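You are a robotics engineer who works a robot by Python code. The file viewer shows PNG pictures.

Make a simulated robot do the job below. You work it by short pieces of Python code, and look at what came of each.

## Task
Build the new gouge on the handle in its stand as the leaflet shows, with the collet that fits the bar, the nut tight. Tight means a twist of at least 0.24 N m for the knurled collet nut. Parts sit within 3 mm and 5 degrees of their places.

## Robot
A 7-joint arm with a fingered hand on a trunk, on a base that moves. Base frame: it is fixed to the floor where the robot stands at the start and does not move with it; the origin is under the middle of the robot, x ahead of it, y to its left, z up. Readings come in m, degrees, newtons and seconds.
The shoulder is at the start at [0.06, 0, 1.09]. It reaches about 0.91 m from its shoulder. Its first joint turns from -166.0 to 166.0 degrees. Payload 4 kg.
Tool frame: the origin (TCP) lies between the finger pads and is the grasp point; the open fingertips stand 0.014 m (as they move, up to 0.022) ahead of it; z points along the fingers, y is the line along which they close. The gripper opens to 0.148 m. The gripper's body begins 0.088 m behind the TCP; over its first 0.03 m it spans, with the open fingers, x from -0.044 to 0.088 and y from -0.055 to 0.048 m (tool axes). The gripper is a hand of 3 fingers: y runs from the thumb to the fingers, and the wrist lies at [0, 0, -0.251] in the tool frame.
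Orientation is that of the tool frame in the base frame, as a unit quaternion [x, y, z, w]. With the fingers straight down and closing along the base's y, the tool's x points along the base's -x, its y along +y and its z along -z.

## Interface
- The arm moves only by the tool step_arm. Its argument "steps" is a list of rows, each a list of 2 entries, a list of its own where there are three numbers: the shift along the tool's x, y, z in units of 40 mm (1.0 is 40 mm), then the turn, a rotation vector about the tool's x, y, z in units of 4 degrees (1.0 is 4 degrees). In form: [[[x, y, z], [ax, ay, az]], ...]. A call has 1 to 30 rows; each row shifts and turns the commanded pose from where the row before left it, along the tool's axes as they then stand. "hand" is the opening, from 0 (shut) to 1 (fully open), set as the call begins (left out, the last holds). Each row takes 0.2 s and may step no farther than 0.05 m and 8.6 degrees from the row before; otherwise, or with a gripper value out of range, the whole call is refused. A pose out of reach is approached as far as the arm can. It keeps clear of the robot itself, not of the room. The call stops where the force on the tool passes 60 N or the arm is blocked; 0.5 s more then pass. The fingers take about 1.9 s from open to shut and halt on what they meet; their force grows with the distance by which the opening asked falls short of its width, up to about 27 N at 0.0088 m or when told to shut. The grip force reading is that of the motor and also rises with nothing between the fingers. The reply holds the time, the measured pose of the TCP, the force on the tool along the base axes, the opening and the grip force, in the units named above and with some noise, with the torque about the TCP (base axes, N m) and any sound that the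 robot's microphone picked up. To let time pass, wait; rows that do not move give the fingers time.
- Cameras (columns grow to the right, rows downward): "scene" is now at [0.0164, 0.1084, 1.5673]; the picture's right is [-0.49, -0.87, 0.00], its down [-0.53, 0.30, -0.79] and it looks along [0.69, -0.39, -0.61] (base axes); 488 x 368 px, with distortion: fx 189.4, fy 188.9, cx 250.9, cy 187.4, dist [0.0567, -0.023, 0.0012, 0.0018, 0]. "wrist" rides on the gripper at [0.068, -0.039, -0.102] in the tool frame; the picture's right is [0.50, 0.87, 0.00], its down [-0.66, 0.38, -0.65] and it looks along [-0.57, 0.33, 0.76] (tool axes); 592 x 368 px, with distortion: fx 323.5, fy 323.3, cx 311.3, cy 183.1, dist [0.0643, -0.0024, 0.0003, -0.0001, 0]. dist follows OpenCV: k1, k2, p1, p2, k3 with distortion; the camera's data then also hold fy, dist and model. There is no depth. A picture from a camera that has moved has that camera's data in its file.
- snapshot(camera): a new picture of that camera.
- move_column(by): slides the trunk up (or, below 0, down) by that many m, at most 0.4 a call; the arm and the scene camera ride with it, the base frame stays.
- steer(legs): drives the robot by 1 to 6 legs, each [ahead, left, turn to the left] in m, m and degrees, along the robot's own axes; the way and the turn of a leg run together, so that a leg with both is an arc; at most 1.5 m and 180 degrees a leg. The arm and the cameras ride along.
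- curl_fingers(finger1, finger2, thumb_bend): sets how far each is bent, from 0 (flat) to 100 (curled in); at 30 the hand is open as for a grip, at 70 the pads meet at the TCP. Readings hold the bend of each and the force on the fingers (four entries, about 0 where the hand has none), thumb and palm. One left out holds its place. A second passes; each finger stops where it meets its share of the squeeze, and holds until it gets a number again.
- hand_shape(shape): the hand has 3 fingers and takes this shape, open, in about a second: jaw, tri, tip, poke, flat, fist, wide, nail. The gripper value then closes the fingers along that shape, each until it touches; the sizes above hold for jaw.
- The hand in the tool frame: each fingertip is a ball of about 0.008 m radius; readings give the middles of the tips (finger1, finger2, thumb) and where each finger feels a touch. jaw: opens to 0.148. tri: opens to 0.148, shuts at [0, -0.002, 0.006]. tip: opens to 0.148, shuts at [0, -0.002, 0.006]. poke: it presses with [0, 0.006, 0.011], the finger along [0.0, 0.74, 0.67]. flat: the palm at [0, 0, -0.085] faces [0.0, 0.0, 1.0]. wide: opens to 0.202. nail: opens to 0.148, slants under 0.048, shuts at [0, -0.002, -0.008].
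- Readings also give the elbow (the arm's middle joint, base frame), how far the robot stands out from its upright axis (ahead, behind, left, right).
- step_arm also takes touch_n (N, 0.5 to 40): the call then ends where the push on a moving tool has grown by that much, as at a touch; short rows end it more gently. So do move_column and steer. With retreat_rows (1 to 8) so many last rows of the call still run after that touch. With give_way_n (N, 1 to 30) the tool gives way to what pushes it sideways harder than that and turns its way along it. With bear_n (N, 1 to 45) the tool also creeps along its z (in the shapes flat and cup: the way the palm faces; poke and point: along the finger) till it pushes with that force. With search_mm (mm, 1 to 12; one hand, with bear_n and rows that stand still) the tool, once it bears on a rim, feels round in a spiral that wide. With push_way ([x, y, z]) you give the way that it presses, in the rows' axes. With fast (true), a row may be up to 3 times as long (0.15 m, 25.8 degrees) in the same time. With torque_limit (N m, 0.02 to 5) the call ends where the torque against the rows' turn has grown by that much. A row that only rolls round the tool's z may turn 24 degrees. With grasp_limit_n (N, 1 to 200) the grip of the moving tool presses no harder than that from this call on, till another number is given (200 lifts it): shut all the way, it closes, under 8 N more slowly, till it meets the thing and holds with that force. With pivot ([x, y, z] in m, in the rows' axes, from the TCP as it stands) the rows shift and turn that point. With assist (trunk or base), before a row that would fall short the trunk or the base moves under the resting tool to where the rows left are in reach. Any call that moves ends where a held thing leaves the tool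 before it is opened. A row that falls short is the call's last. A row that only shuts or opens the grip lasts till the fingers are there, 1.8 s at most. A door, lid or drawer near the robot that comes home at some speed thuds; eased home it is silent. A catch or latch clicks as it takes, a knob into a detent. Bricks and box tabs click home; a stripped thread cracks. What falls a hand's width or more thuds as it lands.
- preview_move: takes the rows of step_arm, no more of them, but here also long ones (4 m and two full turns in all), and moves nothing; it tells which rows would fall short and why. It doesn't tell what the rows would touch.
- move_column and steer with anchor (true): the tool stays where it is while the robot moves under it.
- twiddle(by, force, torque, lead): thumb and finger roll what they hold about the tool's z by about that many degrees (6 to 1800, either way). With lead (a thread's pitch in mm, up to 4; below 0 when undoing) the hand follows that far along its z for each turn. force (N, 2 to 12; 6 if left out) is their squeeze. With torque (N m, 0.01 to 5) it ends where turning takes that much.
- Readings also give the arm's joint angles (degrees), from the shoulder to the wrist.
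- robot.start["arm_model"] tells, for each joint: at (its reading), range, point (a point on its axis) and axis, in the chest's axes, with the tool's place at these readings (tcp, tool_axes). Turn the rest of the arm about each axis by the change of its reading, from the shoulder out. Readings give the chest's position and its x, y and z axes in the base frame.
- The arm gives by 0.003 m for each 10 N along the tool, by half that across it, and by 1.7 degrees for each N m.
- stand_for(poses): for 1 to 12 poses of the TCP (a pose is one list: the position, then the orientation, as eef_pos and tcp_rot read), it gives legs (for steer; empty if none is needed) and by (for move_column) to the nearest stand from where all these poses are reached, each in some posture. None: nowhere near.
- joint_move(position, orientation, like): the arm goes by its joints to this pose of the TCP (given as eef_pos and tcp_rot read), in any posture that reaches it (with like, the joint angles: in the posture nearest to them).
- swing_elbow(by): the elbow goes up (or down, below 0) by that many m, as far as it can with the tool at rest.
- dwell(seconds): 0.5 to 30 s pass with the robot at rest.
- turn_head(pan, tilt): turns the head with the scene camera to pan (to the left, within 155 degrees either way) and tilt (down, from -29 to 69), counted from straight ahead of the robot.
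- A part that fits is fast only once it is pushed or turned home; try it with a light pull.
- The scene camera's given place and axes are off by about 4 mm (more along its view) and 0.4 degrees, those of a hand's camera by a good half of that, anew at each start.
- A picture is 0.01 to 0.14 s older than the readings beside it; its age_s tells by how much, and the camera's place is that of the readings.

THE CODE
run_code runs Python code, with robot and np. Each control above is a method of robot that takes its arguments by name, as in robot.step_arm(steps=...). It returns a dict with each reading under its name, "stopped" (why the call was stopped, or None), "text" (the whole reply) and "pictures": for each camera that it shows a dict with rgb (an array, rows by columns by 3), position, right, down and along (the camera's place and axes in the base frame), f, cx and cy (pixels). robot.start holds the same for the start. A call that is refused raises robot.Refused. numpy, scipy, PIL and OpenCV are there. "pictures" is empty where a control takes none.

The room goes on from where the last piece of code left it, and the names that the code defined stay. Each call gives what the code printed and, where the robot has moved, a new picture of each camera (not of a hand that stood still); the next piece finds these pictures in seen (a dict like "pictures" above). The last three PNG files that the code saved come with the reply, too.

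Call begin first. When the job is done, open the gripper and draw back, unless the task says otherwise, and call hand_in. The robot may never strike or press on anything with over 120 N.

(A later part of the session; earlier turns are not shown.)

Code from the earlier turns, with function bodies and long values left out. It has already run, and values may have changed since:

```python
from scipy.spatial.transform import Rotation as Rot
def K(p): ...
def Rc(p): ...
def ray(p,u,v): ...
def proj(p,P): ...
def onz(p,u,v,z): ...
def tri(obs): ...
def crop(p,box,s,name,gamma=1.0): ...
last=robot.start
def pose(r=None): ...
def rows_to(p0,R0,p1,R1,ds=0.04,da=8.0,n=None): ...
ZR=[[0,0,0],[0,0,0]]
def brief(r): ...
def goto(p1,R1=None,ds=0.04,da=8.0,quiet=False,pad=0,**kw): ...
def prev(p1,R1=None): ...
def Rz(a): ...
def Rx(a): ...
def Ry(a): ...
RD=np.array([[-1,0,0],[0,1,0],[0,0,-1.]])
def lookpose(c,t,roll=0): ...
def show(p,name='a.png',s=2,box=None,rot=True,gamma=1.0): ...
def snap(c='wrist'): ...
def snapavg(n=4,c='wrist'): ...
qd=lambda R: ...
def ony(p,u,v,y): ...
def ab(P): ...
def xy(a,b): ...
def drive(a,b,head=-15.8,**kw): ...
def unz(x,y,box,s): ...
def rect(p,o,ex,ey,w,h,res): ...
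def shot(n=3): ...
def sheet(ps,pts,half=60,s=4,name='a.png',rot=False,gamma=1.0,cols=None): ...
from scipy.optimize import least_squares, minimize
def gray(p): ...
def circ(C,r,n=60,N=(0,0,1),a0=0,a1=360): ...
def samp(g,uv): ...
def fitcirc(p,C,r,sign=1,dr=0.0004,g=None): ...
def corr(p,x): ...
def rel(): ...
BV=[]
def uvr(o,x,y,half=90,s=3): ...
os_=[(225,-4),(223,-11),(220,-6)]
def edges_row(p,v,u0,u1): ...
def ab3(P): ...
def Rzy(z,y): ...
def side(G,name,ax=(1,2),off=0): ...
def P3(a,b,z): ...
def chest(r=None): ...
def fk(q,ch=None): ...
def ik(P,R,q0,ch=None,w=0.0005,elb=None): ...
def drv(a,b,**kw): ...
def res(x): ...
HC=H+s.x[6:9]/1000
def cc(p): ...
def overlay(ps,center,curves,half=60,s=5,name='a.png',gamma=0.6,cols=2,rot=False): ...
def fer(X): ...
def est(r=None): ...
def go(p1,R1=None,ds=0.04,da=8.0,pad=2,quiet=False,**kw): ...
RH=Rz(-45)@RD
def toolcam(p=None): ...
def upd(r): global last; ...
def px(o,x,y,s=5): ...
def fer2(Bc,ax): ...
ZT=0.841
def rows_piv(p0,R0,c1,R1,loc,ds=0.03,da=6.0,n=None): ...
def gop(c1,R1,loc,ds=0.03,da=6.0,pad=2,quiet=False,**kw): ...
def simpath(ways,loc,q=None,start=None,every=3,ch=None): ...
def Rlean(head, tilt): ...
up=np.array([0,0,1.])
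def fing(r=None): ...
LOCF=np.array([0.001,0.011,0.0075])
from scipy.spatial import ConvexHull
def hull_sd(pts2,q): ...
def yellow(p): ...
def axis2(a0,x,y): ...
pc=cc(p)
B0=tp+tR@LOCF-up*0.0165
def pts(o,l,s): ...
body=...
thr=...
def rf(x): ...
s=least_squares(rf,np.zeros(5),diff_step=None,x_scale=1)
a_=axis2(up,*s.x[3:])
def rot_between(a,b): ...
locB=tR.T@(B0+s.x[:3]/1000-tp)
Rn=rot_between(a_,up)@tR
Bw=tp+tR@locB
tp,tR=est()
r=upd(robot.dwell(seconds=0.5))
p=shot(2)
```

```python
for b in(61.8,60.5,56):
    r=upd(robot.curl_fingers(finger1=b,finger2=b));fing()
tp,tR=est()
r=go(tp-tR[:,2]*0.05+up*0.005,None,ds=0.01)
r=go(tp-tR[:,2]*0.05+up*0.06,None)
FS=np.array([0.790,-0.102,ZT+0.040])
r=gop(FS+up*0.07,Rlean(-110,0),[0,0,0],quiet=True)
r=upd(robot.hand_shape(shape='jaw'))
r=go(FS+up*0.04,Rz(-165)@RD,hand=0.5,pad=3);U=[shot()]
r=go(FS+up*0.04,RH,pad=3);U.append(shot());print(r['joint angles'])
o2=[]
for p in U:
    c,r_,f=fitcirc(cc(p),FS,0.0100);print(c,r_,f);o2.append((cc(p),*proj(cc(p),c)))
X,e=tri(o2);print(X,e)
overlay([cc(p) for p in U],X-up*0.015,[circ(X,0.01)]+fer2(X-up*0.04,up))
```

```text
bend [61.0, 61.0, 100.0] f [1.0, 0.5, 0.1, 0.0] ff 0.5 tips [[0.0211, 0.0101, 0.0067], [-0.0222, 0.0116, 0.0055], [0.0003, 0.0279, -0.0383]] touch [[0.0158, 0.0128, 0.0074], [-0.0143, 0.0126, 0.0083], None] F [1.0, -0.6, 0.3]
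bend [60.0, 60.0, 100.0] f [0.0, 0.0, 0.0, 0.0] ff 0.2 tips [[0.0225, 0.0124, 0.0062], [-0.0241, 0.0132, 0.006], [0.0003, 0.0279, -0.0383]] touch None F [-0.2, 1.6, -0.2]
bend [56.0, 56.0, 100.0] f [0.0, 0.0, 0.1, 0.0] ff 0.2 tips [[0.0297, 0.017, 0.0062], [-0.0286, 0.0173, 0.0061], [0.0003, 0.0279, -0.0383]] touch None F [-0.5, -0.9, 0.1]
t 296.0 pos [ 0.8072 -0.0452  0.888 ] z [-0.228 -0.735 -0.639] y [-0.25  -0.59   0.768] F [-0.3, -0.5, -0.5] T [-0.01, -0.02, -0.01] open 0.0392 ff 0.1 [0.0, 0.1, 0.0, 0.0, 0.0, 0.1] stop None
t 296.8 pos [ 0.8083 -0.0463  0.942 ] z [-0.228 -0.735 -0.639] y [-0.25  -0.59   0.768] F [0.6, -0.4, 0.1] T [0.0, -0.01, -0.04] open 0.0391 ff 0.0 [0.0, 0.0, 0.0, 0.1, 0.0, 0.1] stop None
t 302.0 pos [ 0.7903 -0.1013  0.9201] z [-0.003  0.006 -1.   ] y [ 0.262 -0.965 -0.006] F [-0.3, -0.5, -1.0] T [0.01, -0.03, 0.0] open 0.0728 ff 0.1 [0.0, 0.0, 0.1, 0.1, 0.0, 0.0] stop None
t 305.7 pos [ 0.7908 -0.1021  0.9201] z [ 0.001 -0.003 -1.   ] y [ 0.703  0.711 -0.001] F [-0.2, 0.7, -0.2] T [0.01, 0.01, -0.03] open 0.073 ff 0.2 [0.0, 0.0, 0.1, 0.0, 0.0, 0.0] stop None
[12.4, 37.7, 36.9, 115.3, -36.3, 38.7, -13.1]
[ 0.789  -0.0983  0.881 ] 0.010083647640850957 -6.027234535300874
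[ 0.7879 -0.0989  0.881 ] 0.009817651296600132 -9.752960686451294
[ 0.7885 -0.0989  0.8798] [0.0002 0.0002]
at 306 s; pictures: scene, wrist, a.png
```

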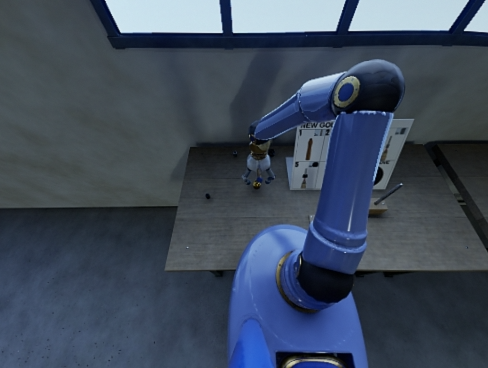

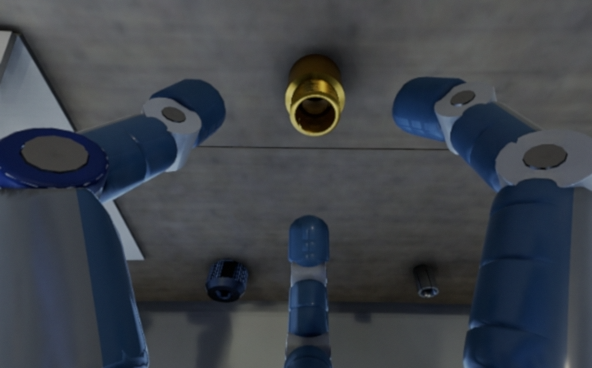

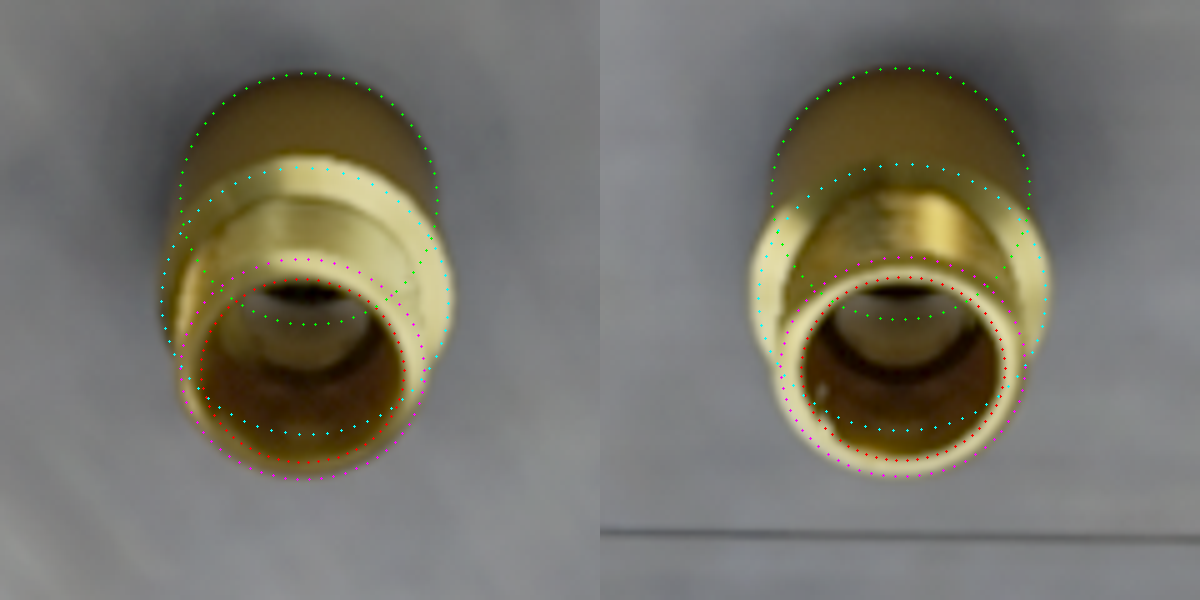

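```python
FS=X.copy()
r=go([FS[0],FS[1],0.90],RH,hand=0.33,quiet=True)
r=go([FS[0],FS[1],ZT+0.0205],RH,ds=0.01)
r=upd(robot.step_arm(steps=[ZR]*12,hand=0,grasp_limit_n=7));fing()
r=upd(robot.dwell(seconds=1));fing()
def rimtool(p,guess,r0=0.0100):
    q=toolcam(p);c,r_,f=fitcirc(q,guess,r0);return c,r_,f
ims=[shot(2)];g0=np.array([0,0,-0.0185]);print(rimtool(ims[-1],g0))
tp,tR=est();P0=tp+up*0.01
r=go(P0,RH,ds=0.005,quiet=True);fing();ims.append(shot(2));print(rimtool(ims[-1],g0))
for Pq,yaw in[(P0+[-0.06,0.06,0],-45),(P0,-45),(P0,-105),(P0,-45)]:
    r=go(Pq,Rz(yaw)@RD,ds=0.015,da=4,quiet=True);fing();ims.append(shot(2));print(rimtool(ims[-1],g0))
    if r['stopped']:break
sheet(ims,[(310,165)]*6,half=70,s=3,gamma=0.6)
```

```text
t 308.1 pos [ 0.7894 -0.0982  0.8619] z [-0.001  0.007 -1.   ] y [0.704 0.71  0.004] F [-0.1, -0.3, 0.3] T [-0.01, 0.03, 0.02] open 0.0491 ff 0.1 [0.0, 0.0, 0.0, 0.0, 0.0, 0.0] stop None
bend [64.0, 62.0, 62.0] f [4.0, 3.8, 3.7, 0.0] ff 4.9 tips [[0.0184, 0.0103, 0.0059], [-0.0184, 0.0113, 0.0054], [0.0005, -0.0224, 0.0058]] touch [[0.0122, 0.0072, 0.0061], [-0.0153, 0.007, 0.0059], [-0.0006, -0.0167, 0.0054]] F [0.7, 0.7, 0.5]
bend [64.0, 62.0, 62.0] f [4.0, 3.8, 3.6, 0.1] ff 4.9 tips [[0.0184, 0.0103, 0.0059], [-0.0184, 0.0113, 0.0054], [0.0005, -0.0224, 0.0058]] touch [[0.0121, 0.0079, 0.006], [-0.0144, 0.0063, 0.0056], [-0.0013, -0.0161, 0.0052]] F [-0.7, 0.0, -0.2]
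(array([-0.0003, -0.0012, -0.0185]), np.float64(0.009960690048167837), np.float64(-8.812982583686981))
bend [64.0, 63.0, 62.0] f [4.8, 5.2, 5.2, 0.0] ff 7.0 tips [[0.0172, 0.0097, 0.0059], [-0.0182, 0.0098, 0.006], [-0.0001, -0.0215, 0.0069]] touch [[0.0117, 0.0071, 0.0062], [-0.0146, 0.0065, 0.0065], [-0.0014, -0.0157, 0.006]] F [0.2, 0.1, -1.2]
(array([-0.0003, -0.0014, -0.0185]), np.float64(0.009992245004652567), np.float64(-8.601375326506162))
bend [64.0, 63.0, 62.0] f [5.2, 5.7, 5.8, 0.0] ff 6.6 tips [[0.0172, 0.0097, 0.0059], [-0.0182, 0.0098, 0.006], [-0.0002, -0.0218, 0.0054]] touch [[0.0124, 0.0072, 0.0061], [-0.0154, 0.0062, 0.0055], [-0.0006, -0.0162, 0.0044]] F [-0.9, -0.4, -0.3]
(array([-0.0008, -0.0012, -0.0185]), np.float64(0.0099668201777899), np.float64(-8.897751066464783))
bend [64.0, 63.0, 62.0] f [5.4, 5.8, 5.7, 0.1] ff 6.9 tips [[0.0172, 0.0097, 0.0059], [-0.0182, 0.0098, 0.006], [-0.0002, -0.0218, 0.0054]] touch [[0.0118, 0.006, 0.0066], [-0.0152, 0.0058, 0.0067], [-0.0004, -0.0162, 0.005]] F [0.2, 0.6, -0.8]
(array([-0.0007, -0.0012, -0.0185]), np.float64(0.009982531013782686), np.float64(-8.456134841195567))
bend [64.0, 63.0, 62.0] f [4.8, 6.3, 6.2, 0.1] ff 7.5 tips [[0.0186, 0.0088, 0.0059], [-0.0196, 0.0104, 0.0051], [-0.0002, -0.0218, 0.0054]] touch [[0.0122, 0.0074, 0.0061], [-0.015, 0.0072, 0.0047], [-0.0006, -0.0157, 0.0055]] F [-0.3, -0.5, -1.0]
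(array([ 0.0001, -0.0012, -0.0185]), np.float64(0.00984572606059623), np.float64(-7.709592515239339))
bend [64.0, 63.0, 62.0] f [4.7, 6.6, 5.8, 0.1] ff 6.8 tips [[0.0165, 0.0092, 0.005], [-0.0185, 0.0101, 0.0064], [-0.0002, -0.0218, 0.0054]] touch [[0.0121, 0.0076, 0.0055], [-0.0148, 0.0075, 0.0049], [-0.0006, -0.0164, 0.0053]] F [-0.9, 0.1, -1.2]
(array([-0.0002, -0.0007, -0.0185]), np.float64(0.010000215399997011), np.float64(-8.591223050186414))
origin 240 95
origin 240 95
origin 240 95
origin 240 95
origin 240 95
origin 240 95
at 325 s; pictures: scene, wrist, a.png
```

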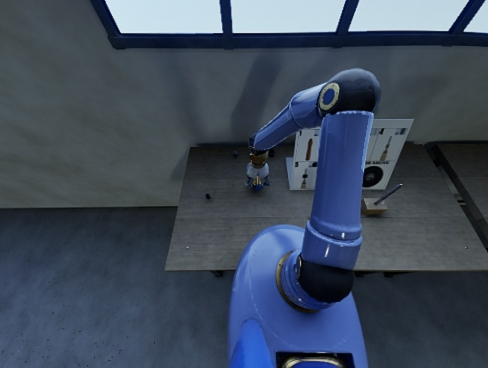

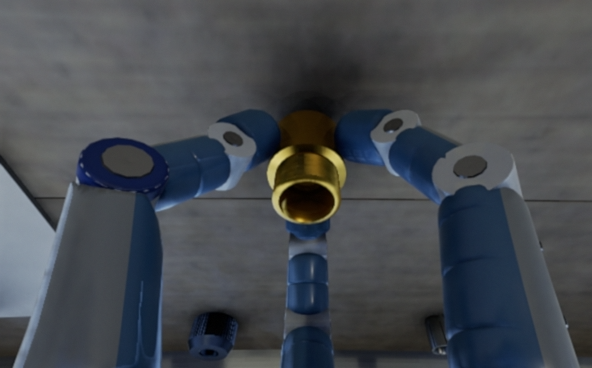

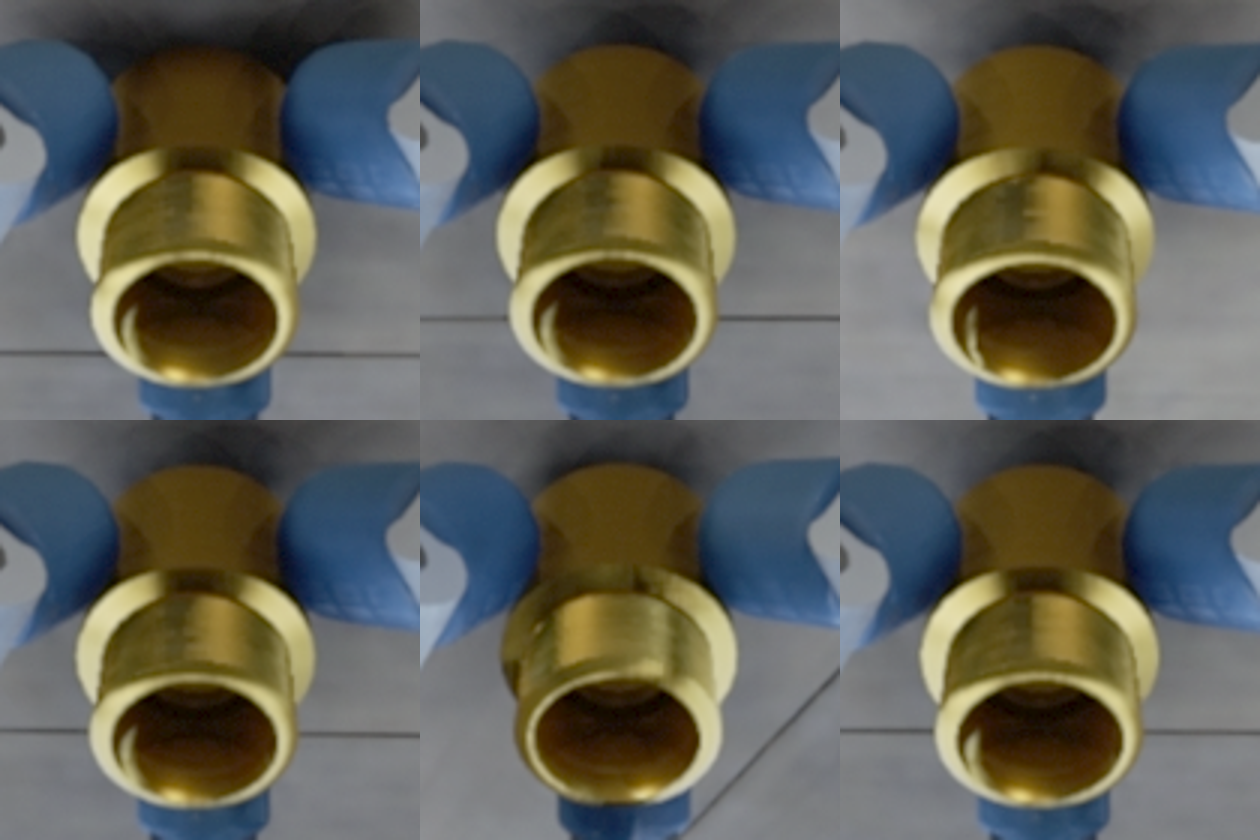

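```python
def carry(ways,guess,r0,ds=0.012,da=3):
    for Pq,Rq in ways:
        r=go(Pq,Rq,ds=ds,da=da,quiet=True,pad=1);c,r_,f=rimtool(shot(2),guess,r0)
        print(ab3(r['eef_pos']).round(3),'rim',(c*1000).round(1),round(r_*1000,2),'f',[r['finger forces'][i] for i in(0,1,4)],r['bend'],r['joint angles'])
        if r['stopped'] or np.linalg.norm(c[:2]-guess[:2])>0.003: print('HALT');return False
    return True
ok=carry([(P3(0.30,0.38,0.90),RH),(P3(0.28,0.41,1.0),RH),(P3(0.26,0.44,1.11),RH),(P3(0.21,0.53,1.125),RH),([HC[0],HC[1],1.125],RH)],np.array([-0.0003,-0.001,-0.0185]),0.01)
```

```text
[0.3   0.378 0.899] rim [  0.1  -0.7 -18.5] 9.94 f [4.6, 6.2, 6.2] [63.0, 63.0, 62.0] [16.1, 33.4, 34.4, 128.8, -40.3, 28.6, -10.5]
[0.279 0.41  1.001] rim [  0.1  -0.7 -18.5] 9.91 f [4.4, 6.2, 6.0] [63.0, 63.0, 62.0] [37.9, 15.1, 51.9, 131.6, -18.4, 40.4, -33.6]
[0.26  0.439 1.11 ] rim [  0.7  -0.6 -18.5] 9.99 f [5.1, 6.4, 5.9] [63.0, 63.0, 62.0] [54.7, -9.7, 54.4, 126.1, 9.2, 59.9, -66.2]
[0.209 0.528 1.126] rim [  0.1  -0.5 -18.5] 9.94 f [5.1, 6.2, 5.6] [63.0, 63.0, 62.0] [55.5, -17.7, 33.8, 131.2, 11.0, 64.0, -88.8]
[0.162 0.613 1.125] rim [  0.2  -0.5 -18.5] 9.94 f [5.1, 5.5, 5.8] [63.0, 63.0, 62.0] [61.7, -16.4, 21.1, 132.3, 6.5, 63.0, -105.2]
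at 336 s; pictures: scene, wrist
```

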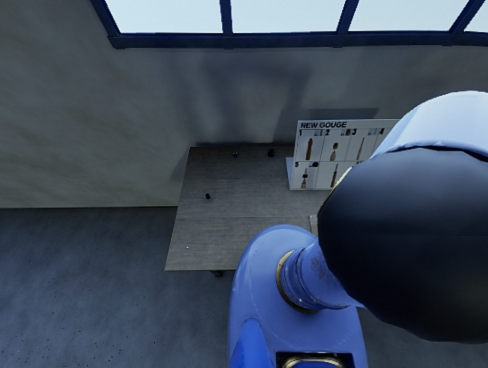

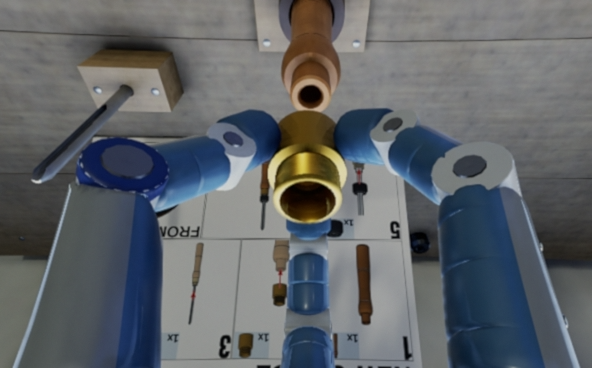

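```python
def fitarc(q,g,C,r,a0,a1,sign,dr=0.0004,fixr=True):
    def f(x):
        c=np.array([C[0]+x[0]/1000,C[1]+x[1]/1000,C[2]])
        d=sign*(samp(g,proj(q,circ(c,r+dr,a0=a0,a1=a1)))-samp(g,proj(q,circ(c,r-dr,a0=a0,a1=a1))))
        return -np.mean(d)
    best=min((minimize(f,[a,b],method='Nelder-Mead',options=dict(initial_simplex=np.array([a,b])+np.vstack([np.zeros(2),0.7*np.eye(2)]),xatol=0.01,fatol=0.001)) for a,b in[(0,0),(1,1),(-1,1),(1,-1),(-1,-1)]),key=lambda s:s.fun)
    return np.array([C[0]+best.x[0]/1000,C[1]+best.x[1]/1000,C[2]]),best.fun
p=shot(4);q=toolcam(p);tp,tR=est()
hz=tR.T@(HC-tp);print('handle by pose',hz)
ch,rh,f=fitcirc(q,hz,0.0069);print('handle by sight',ch,rh)
ct,rt,f=fitcirc(q,np.array([0,0,-0.0185]),0.01);print('top',ct,rt)
a=p['rgb'].astype(float);sat=(a[...,1]-a[...,2])/(a.sum(2)+10)*300
cb,f=fitarc(q,-gray(p)*0+sat,np.array([0,0,0.0215]),0.01525,-75,15,-1);print('bottom',cb,f)
overlay([q],(310,150),[circ(ch,rh),circ(ct,rt),circ([ct[0],ct[1],0.0215],0.01525),circ([ct[0],ct[1],-0.004],0.01525)],half=85,s=6)
```

```text
handle by pose [0.     0.0007 0.0667]
handle by sight [-0.0001  0.0009  0.0667] 0.006997055274752931
top [ 0.0002 -0.0005 -0.0185] 0.009941395444887766
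bottom [-0.0004 -0.0007  0.0215] -36.42288919842926
at 336 s; pictures: a.png
```

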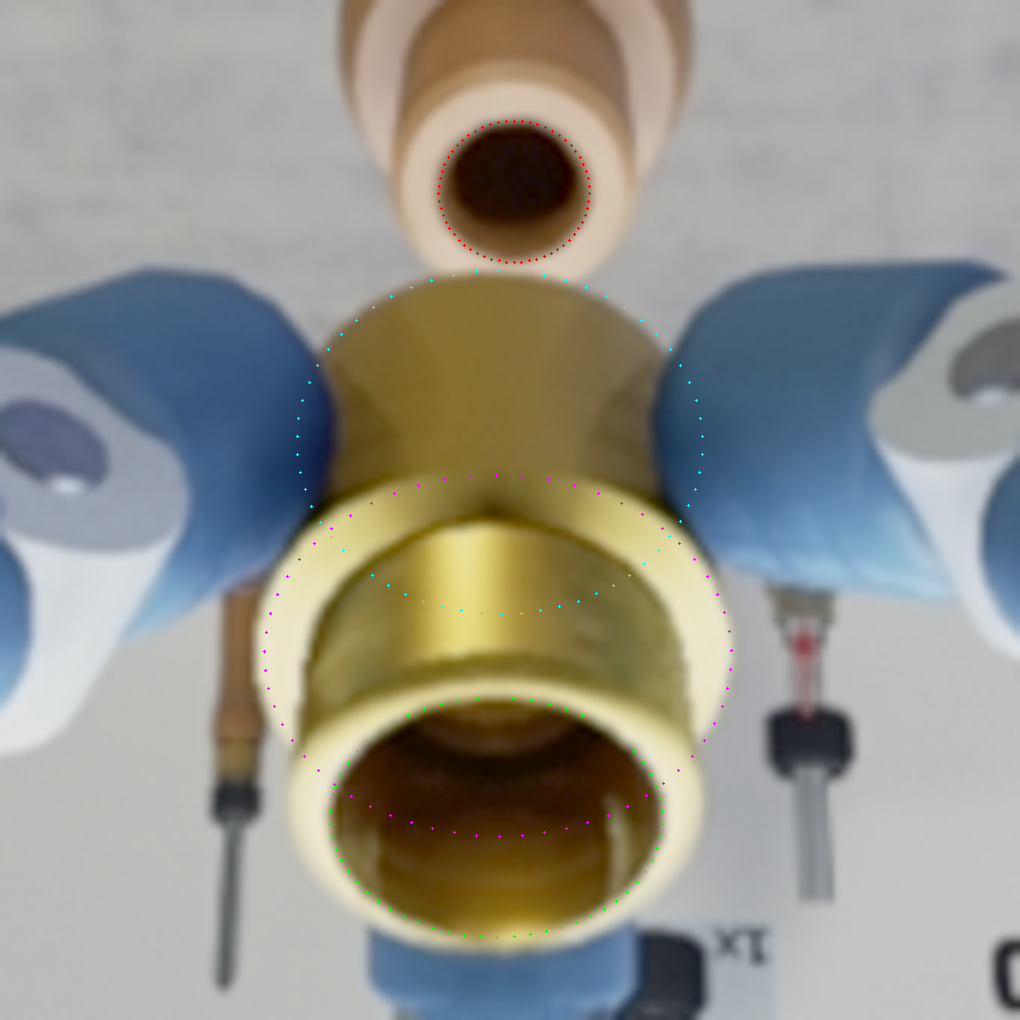

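```python
def rel(dw=None,dt=None,ds=0.01,pad=0,quiet=False,**kw):
    tp,tR=pose();d=np.zeros(3)
    if dw is not None: d=d+tR.T@np.array(dw,float)
    if dt is not None: d=d+np.array(dt,float)
    n=max(1,int(np.ceil(np.linalg.norm(d)/ds-1e-6)));rows=[[list(map(float,d/n/0.04)),[0,0,0]]]*n+[ZR]*pad
    while rows:
        r=upd(robot.step_arm(steps=rows[:30],**kw));rows=rows[30:]
        if r['stopped']:break
    if not quiet: brief(r)
    return r
print(tR[:,2])
r=rel(dt=[0.0002,0.0015,0],dw=[0,0,-0.039],ds=0.008,pad=2)
tp,tR=est();print(tp+tR@[-0.0003,-0.0007,0.0215]-HC)
a1=shot(2)
r=rel(dw=[0,0,-0.020],ds=0.001,touch_n=4);fing()
tp,tR=est();print(tp+tR@[-0.0003,-0.0007,0.0215]-HC)
a2=shot(2)
sheet([a1,a2],[(310,140)]*2,half=95,s=3,gamma=0.6)
```

```text
[-0.0001 -0.0047 -1.    ]
t 337.3 pos [ 0.5326 -0.3108  1.0856] z [ 0.    -0.004 -1.   ] y [ 0.706  0.708 -0.003] F [0.0, -0.3, -2.5] T [-0.01, 0.02, -0.04] open 0.029 ff 6.3 [5.1, 5.6, 0.0, 0.0, 5.9, 0.0] stop None
[0.001  0.0006 0.0053]
t 341.6 pos [ 0.5322 -0.3118  1.066 ] z [ 0.    -0.004 -1.   ] y [ 0.707  0.707 -0.003] F [1.0, 0.4, -0.7] T [-0.01, 0.01, -0.02] open 0.0277 ff 7.0 [5.1, 5.7, 0.0, 0.1, 5.3, 0.2] stop None
bend [64.0, 63.0, 62.0] f [5.1, 5.7, 5.3, 0.2] ff 7.0 tips [[0.0171, 0.0097, 0.006], [-0.0187, 0.0098, 0.0058], [-0.0005, -0.0221, 0.0051]] touch [[0.0118, 0.0086, 0.0064], [-0.014, 0.0055, 0.0058], [0.001, -0.0153, 0.0052]] F [1.0, 0.4, -0.7]
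[ 0.001  -0.0005 -0.0149]
origin 215 45
origin 215 45
at 342 s; pictures: scene, wrist, a.png
```

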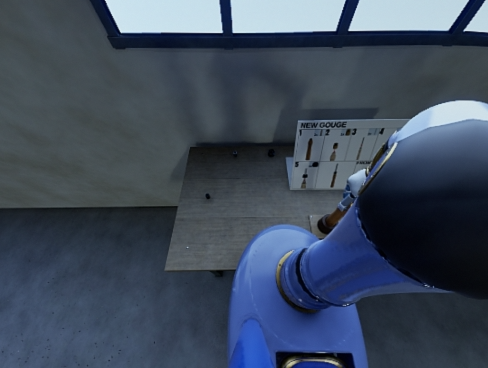

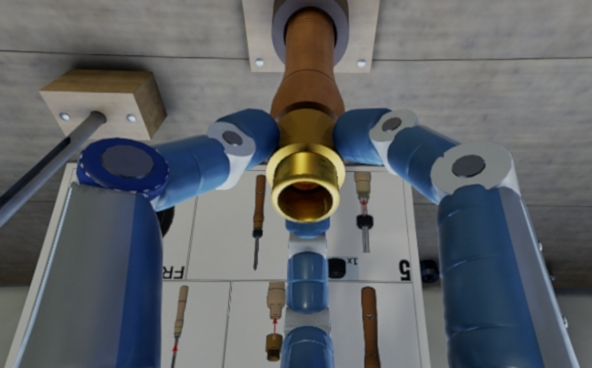

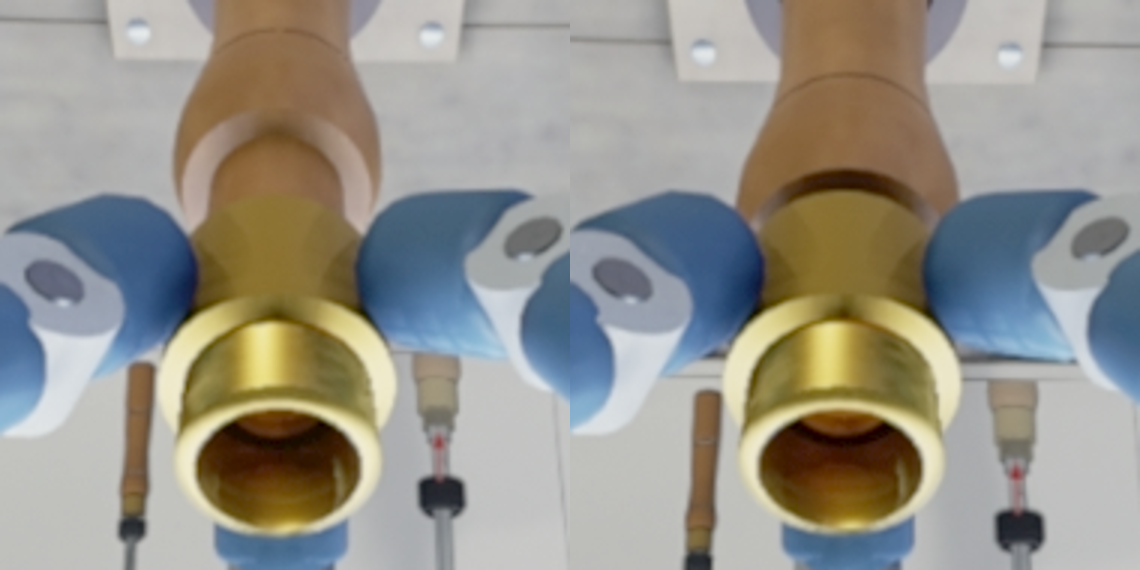

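```python
for i in range(12):
    r=rel(dw=[0,0,-0.001],ds=0.001,pad=3,quiet=True);tp,tR=est()
    print(round((tp+tR@[0,0,0.0215]-HC)[2]*1000,1),r.get('mean force'),[r['finger forces'][i] for i in(0,1,4)],r['touch'][2] if r.get('touch') else None)
    if r['mean force'][2]>6 or r['stopped']:break
p=shot(2);print(rimtool(p,np.array([0,0,-0.0185])))
sheet([a2,p],[(310,140)]*2,half=95,s=3,gamma=0.6)
```

```text
-16.4 [0.15, 0.31, -1.23] [5.1, 5.6, 5.4] [0.0013, -0.0158, 0.005]
-16.9 [0.07, 0.09, -0.97] [5.2, 5.6, 5.4] [0.0019, -0.0155, 0.005]
-17.3 [0.18, -0.21, -0.93] [5.2, 5.5, 5.4] [0.0014, -0.0162, 0.0047]
-17.8 [0.13, 0.06, -1.25] [5.2, 5.7, 5.3] [0.001, -0.0159, 0.005]
-20.5 [-0.09, 0.33, -1.03] [5.1, 5.6, 5.4] [0.0009, -0.0163, 0.0052]
-21.0 [0.05, -0.26, -0.88] [5.1, 5.8, 5.7] [0.0016, -0.0157, 0.005]
-21.0 [-0.09, 0.05, 0.08] [5.3, 5.9, 5.8] [0.0005, -0.0162, 0.0051]
-21.5 [-0.38, 0.27, 2.62] [5.4, 6.5, 6.5] [0.0008, -0.0163, 0.0054]
!! None ['heard: snap']
-21.9 [-0.21, 0.37, 6.0] [5.8, 6.8, 6.8] [0.0006, -0.0161, 0.0053]
-21.8 [-0.33, 0.0, 7.07] [5.9, 6.7, 6.9] [0.0004, -0.0161, 0.0055]
(array([-0.0011, -0.0008, -0.0185]), np.float64(0.010033514975580075), np.float64(-10.224204099989661))
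origin 215 45
origin 215 45
at 351 s; pictures: scene, wrist, a.png
```

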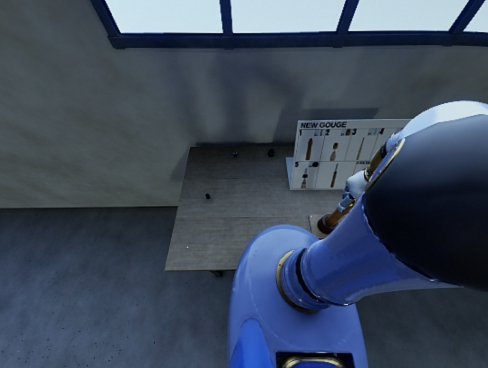

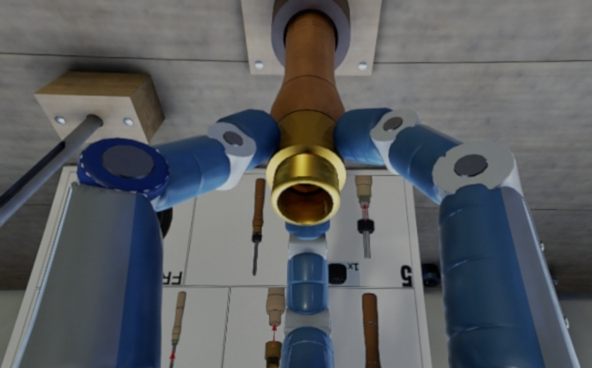

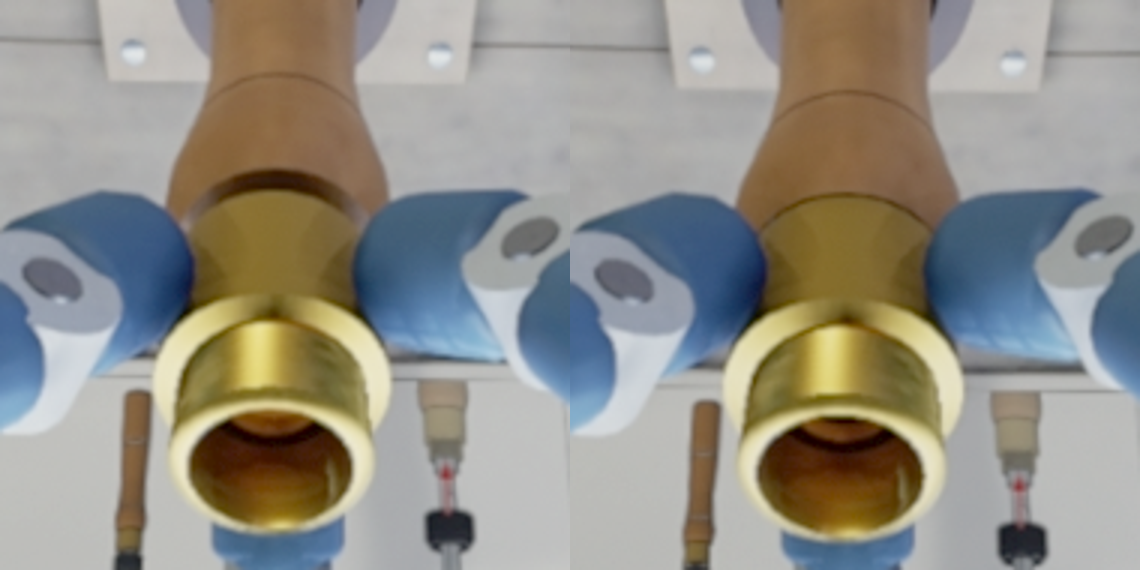

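```python
for i in range(7):
    r=rel(dw=[0,0,0.001],ds=0.001,pad=3,quiet=True);tp,tR=est()
    print(round((tp+tR@[0,0,0.0215]-HC)[2]*1000,1),r.get('mean force'),[r['finger forces'][i] for i in(0,1,4)])
    if r['mean force'][2]<-3.5 or r['stopped']:break
r=rel(dw=[0,0,-0.001],ds=0.001,pad=3)
r=upd(robot.step_arm(steps=[ZR]*5,hand=0.4));fing()
r=go([HC[0],HC[1],1.11],RH,pad=3);U=[shot()]
r=go([HC[0],HC[1],1.11],Rz(-165)@RD,pad=3);U.append(shot());print(r['joint angles'])
FT=HC+up*0.0185
o2=[]
for p in U:
    c,r_,f=fitcirc(cc(p),FT,0.0100);print(c,r_,f);o2.append((cc(p),*proj(cc(p),c)))
X,e=tri(o2);print(X,e)
overlay([cc(p) for p in U],X-up*0.015,[circ(X,0.01)]+fer2(X-up*0.04,up))
```

```text
-21.4 [-0.6, 0.25, 4.51] [5.6, 6.0, 6.4]
-21.3 [-0.49, 0.22, 4.37] [5.5, 6.1, 6.3]
-20.9 [-0.21, 0.0, 1.77] [5.2, 5.7, 6.1]
-20.3 [-0.02, 0.06, -1.11] [4.8, 5.5, 5.6]
-19.6 [0.11, -0.08, -2.0] [5.0, 5.3, 5.3]
-18.7 [-0.09, 0.05, -2.39] [4.7, 5.3, 5.4]
-18.1 [-0.08, 0.17, -1.86] [4.9, 5.5, 5.7]
t 358.3 pos [ 0.5317 -0.3111  1.0612] z [ 0.    -0.004 -1.   ] y [ 0.707  0.707 -0.003] F [-0.6, -0.1, -2.0] T [0.02, 0.02, -0.01] open 0.0282 ff 7.5 [5.0, 5.4, 0.1, 0.0, 5.7, 0.0] stop None
bend [54.0, 54.0, 54.0] f [0.1, 0.1, 0.1, 0.0] ff 0.0 tips [[0.0333, 0.0191, 0.0061], [-0.0318, 0.0189, 0.0057], [0.0002, -0.0386, 0.006]] touch None F [-0.5, -0.4, -0.9]
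t 361.6 pos [ 0.5325 -0.3138  1.1115] z [ 0.001  0.002 -1.   ] y [0.707 0.707 0.002] F [0.6, 0.0, -0.3] T [-0.02, 0.01, -0.04] open 0.0591 ff 0.1 [0.1, 0.0, 0.0, 0.1, 0.1, 0.0] stop None
t 365.6 pos [ 0.5287 -0.312   1.1095] z [-0.004 -0.003 -1.   ] y [ 0.262 -0.965  0.001] F [0.3, -0.1, -0.6] T [0.02, -0.01, -0.01] open 0.0591 ff 0.1 [0.1, 0.1, 0.0, 0.1, 0.0, 0.1] stop None
[86.8, -19.9, 41.3, 134.3, 14.5, 61.7, 4.6]
[ 0.5316 -0.3145  1.077 ] 0.009907889964097458 -10.472386784124835
[ 0.5303 -0.315   1.077 ] 0.010840879806979804 -7.41513853689921
[ 0.5308 -0.3143  1.0783] [0.0001 0.0001]
at 366 s; pictures: scene, wrist, a.png
```

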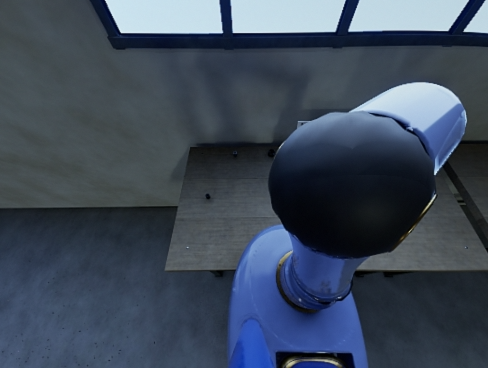

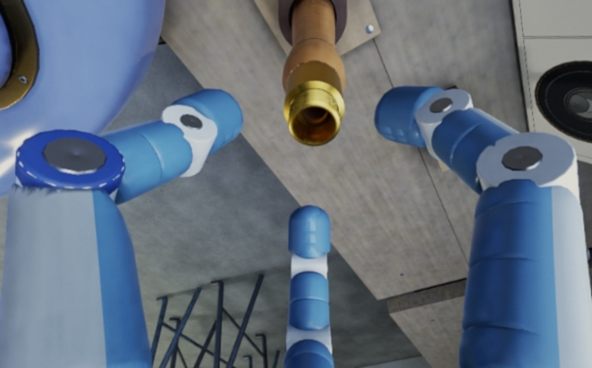

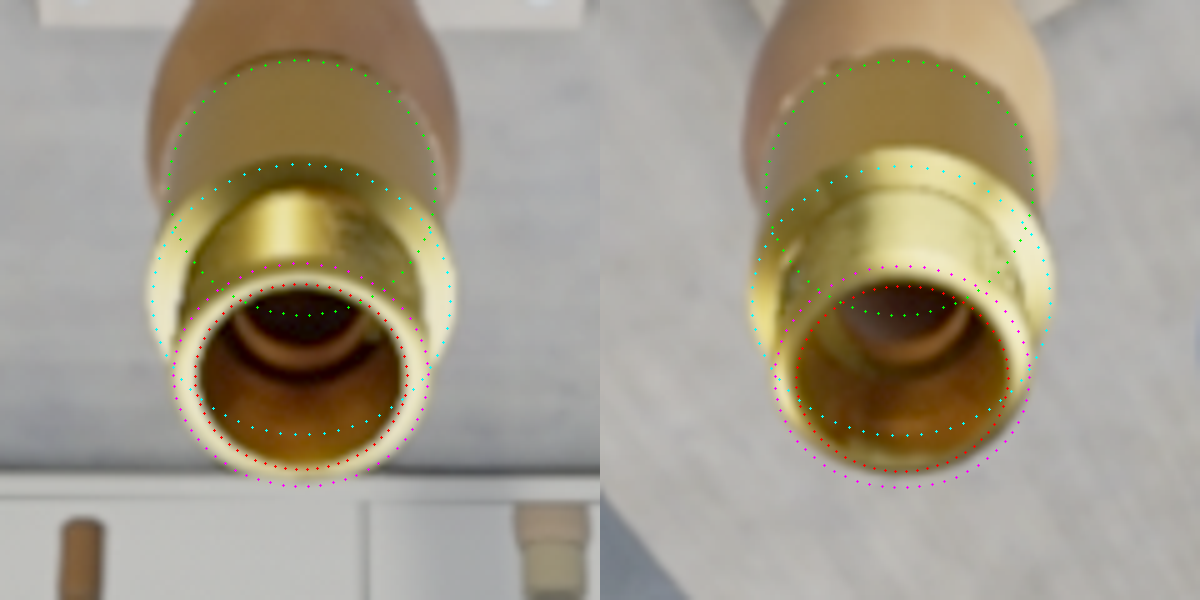

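```python
r=go(P3(0.22,0.50,1.16),Rz(-165)@RD,quiet=True)
p,R=lookpose(P3(0.255,0.445,1.075),P3(0.163,0.613,1.01))
print(ab3(p),[ab3(p+R@np.array(t)).round(3) for t in last['fingertips']])
simpath([(p+up*0.06,R),(p,R)],[0,0,0]);prev(p+up*0.06,R)
```

```text
[0.1977 0.549  1.0276] [array([0.233, 0.553, 1.013]), array([0.181, 0.58 , 1.041]), array([0.175, 0.521, 1.013])]
[ 95. -43.  79. 132.  13.  63.  29.] maxstep 4.8 elbow [0.02 0.24 1.41] wrist [0.26 0.44 1.3 ]
[102. -45.  91. 136.  19.  53.  30.] maxstep 4.2 elbow [0.05 0.24 1.39] wrist [0.26 0.44 1.24]
every row is in reach
fingertips at the last pose, as now bent (base frame): [[0.614, -0.273, 1.073], [0.557, -0.285, 1.101], [0.567, -0.227, 1.073]]
at 367 s; pictures: scene, wrist
```

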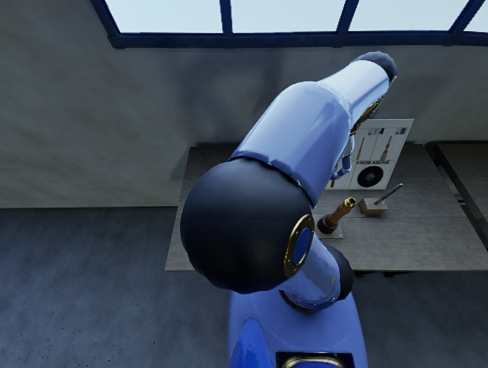

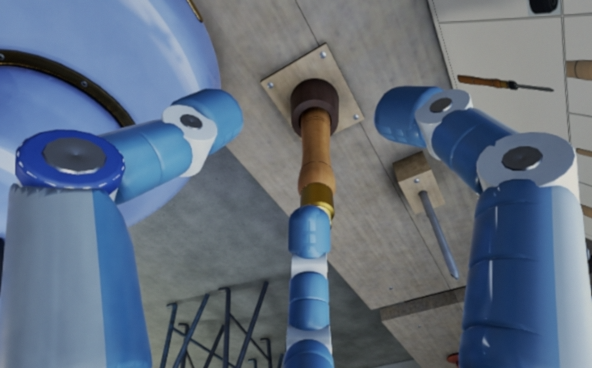

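```python
def repost(P,R,q3=0,q=None):
    x,y,h=last['robot x, y, heading'];sh=np.array(last['chest position'])+Rz(h)@[0.06,0,0];w=P-R[:,2]*0.251-sh
    q1=-(np.degrees(np.arctan2(w[1],w[0]))-h)
    best=None
    for q7 in(-120,-40,40,120):
        qq,e=ik(np.array(P),R,np.array([q1,15,q3,100,0,60,q7]) if q is None else np.array(q,float))
        sc=e*1000+abs(qq[6])/100+abs(qq[2]-q3)/30
        if best is None or sc<best[0]:best=(sc,qq,e)
    return best[1]
def jm(P,R,q):
    r=upd(robot.joint_move(position=list(map(float,P)),orientation=qd(R),like=list(map(float,q))));print(r['joint angles'],ab3(r['elbow']).round(2),r['stopped']);return r
Pq=P3(0.27,0.40,1.20);Rq=Rz(-130)@RD
r=go(Pq,Rq,quiet=True)
q=repost(Pq,Rq);print(q);r=jm(Pq,Rq,q)
p,R=lookpose(P3(0.265,0.42,1.07),P3(0.163,0.613,1.065))
print(ab3(p),[ab3(p+R@np.array(t)).round(3) for t in [[0.071,0.041,0.006],[-0.071,0.041,0.006],[0,-0.082,0.006]]])
simpath([(p+up*0.06,R),(p,R)],[0,0,0]);
```

```text
[-12.0054  -7.042   -0.2845 111.4143  -0.0305  75.6313  35.5409]
[-6.8, -7.1, 4.3, 110.6, 0.7, 76.6, 35.1] [-0.04  0.46  1.5 ] None
[0.2051 0.5326 1.0604] [array([0.279, 0.545, 1.026]), array([0.177, 0.585, 1.117]), array([0.153, 0.479, 1.026])]
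[ -8.   9.   9. 125. -33.  86.  89.] maxstep 5.5 elbow [0.04 0.45 1.48] wrist [0.29 0.37 1.29]
[ -9.  16.   8. 128. -35.  77.  96.] maxstep 2.9 elbow [0.09 0.44 1.47] wrist [0.29 0.37 1.23]
at 372 s; pictures: scene, wrist
```

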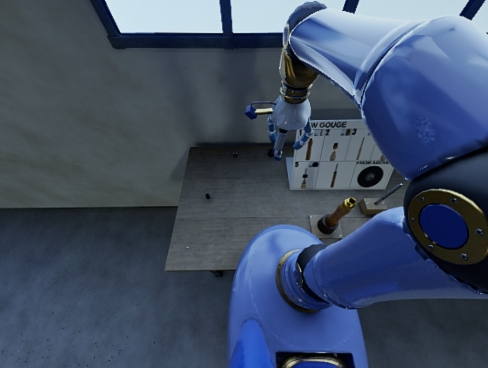

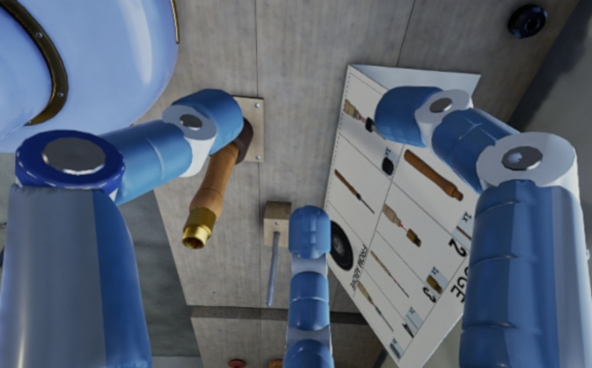

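```python
r=go(p+up*0.07,R,hand=1,quiet=True)
r=go(p,R,ds=0.02,pad=3)
SV=[shot()]
p2,R2=lookpose(P3(0.275,0.40,1.045),P3(0.163,0.613,0.95))
print([ab3(p2+R2@np.array(t)).round(3) for t in last['fingertips']])
overlay([cc(SV[0])],HC-up*0.0,fer2(HC-up*0.0215,up),half=60,s=7,rot=True)
crop(SV[0],(250,0,370,240),4,'b.png',0.6)
```

```text
t 376.6 pos [ 0.5935 -0.2461  1.0612] z [-0.514 -0.534 -0.671] y [ 0.395 -0.842  0.367] F [0.3, -0.4, -0.3] T [0.0, 0.02, 0.01] open 0.147 ff 0.0 [0.0, 0.0, 0.0, 0.1, 0.0, 0.1] stop None
[array([0.3  , 0.506, 0.968]), array([0.186, 0.569, 1.025]), array([0.173, 0.441, 0.968])]
at 377 s; pictures: scene, wrist, a.png, b.png
```

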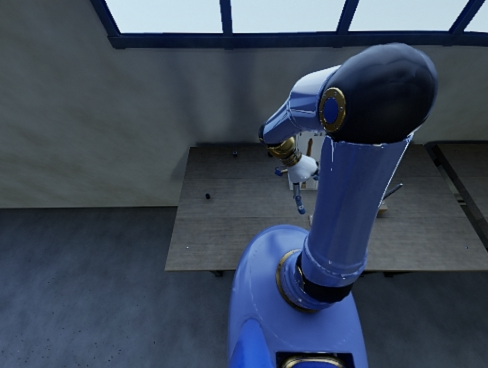

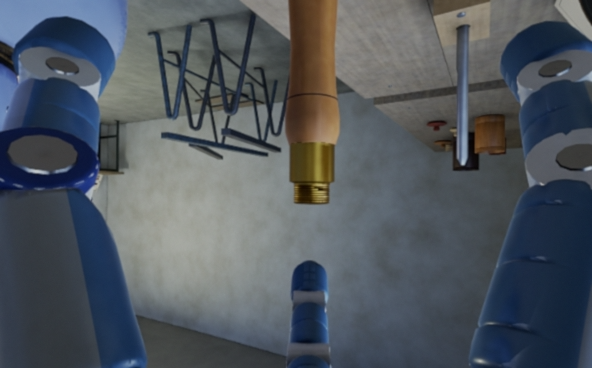

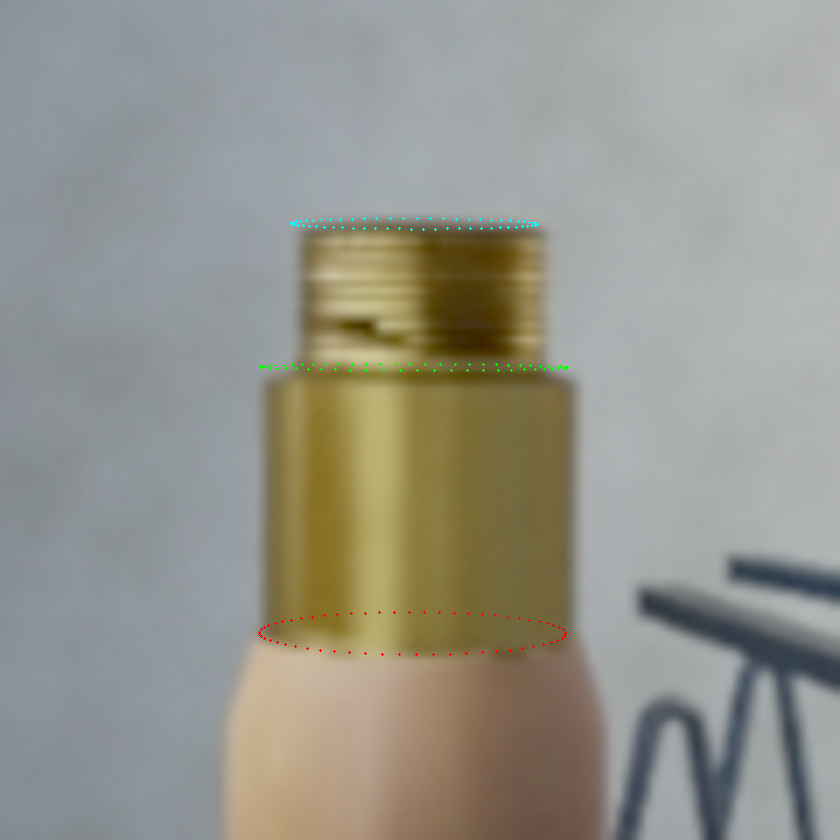

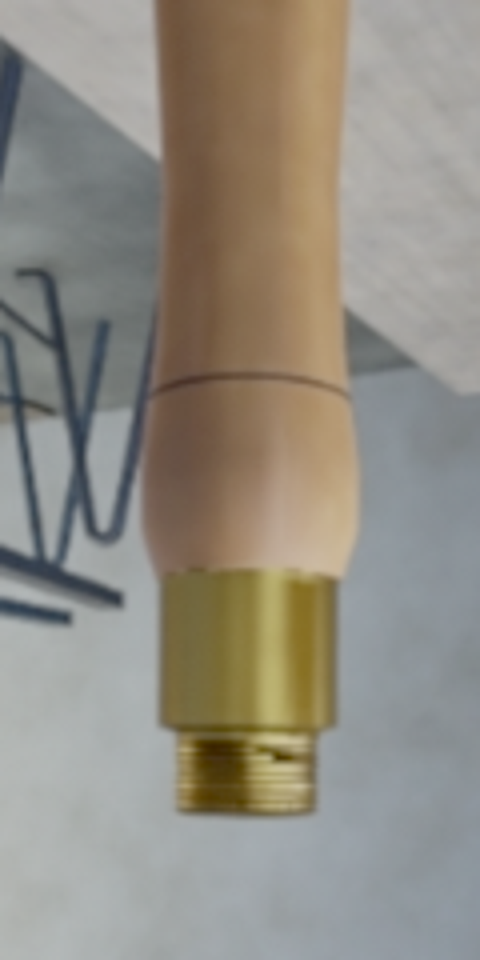

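```python
r=go(p+up*0.09,R,quiet=True)
r=go(P3(0.22,0.60,1.16),Rz(-100)@RD,quiet=True,hand=0.3);print(r['joint angles'])
BVc=[cc(b) for b in BV]
tip=tri([(BVc[0],*uvr(os_[0],278,150)),(BVc[1],*uvr(os_[1],799-540,160)),(BVc[2],*uvr(os_[2],1354-1080,190))]);print(tip)
foot=tri([(BVc[0],*uvr(os_[0],278,437)),(BVc[1],*uvr(os_[1],803-540,440)),(BVc[2],*uvr(os_[2],1351-1080,455))]);print(foot)
BT=tip[0];BF=foot[0]
r=go([BT[0],BT[1],1.10],Rz(-100)@RD,quiet=True)
r=go([BT[0],BT[1],1.055],Rz(-135)@RD,pad=3);U=[shot()]
r=go([BT[0],BT[1],1.055],Rz(-45.8)@RD,pad=3);U.append(shot());print(r['joint angles'])
def barm(F,T,r=0.006):
    a=(T-F)/np.linalg.norm(T-F);L=np.linalg.norm(T-F);return [circ(F+a*l,r,N=a,n=30) for l in(0,L*0.35,L*0.65,L-0.012)]
overlay([cc(p) for p in U],BT-up*0.055,barm(BF,BT),half=75,s=4,rot=True)
```

```text
[-6.2, -11.6, -29.5, 121.2, -6.1, 68.7, -26.3]
(array([ 0.5539, -0.5277,  1.0386]), array([0.0003, 0.0008, 0.0006]))
(array([ 0.5538, -0.5273,  0.8839]), array([0.0004, 0.0003, 0.0001]))
t 384.0 pos [ 0.5539 -0.5276  1.0557] z [-0.004 -0.002 -1.   ] y [ 0.709 -0.705 -0.002] F [-0.3, -0.2, -0.4] T [0.01, 0.02, 0.01] open 0.0444 ff 0.1 [0.0, 0.1, 0.1, 0.1, 0.1, 0.0] stop None
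t 387.1 pos [ 0.554  -0.5273  1.0557] z [ 0.006  0.004 -1.   ] y [0.718 0.696 0.007] F [-0.1, 0.5, -0.3] T [-0.02, -0.02, -0.03] open 0.0444 ff 0.1 [0.0, 0.1, 0.0, 0.0, 0.0, 0.0] stop None
[29.2, 24.5, -27.6, 100.9, 13.6, 58.0, -122.1]
at 387 s; pictures: scene, wrist, a.png
```

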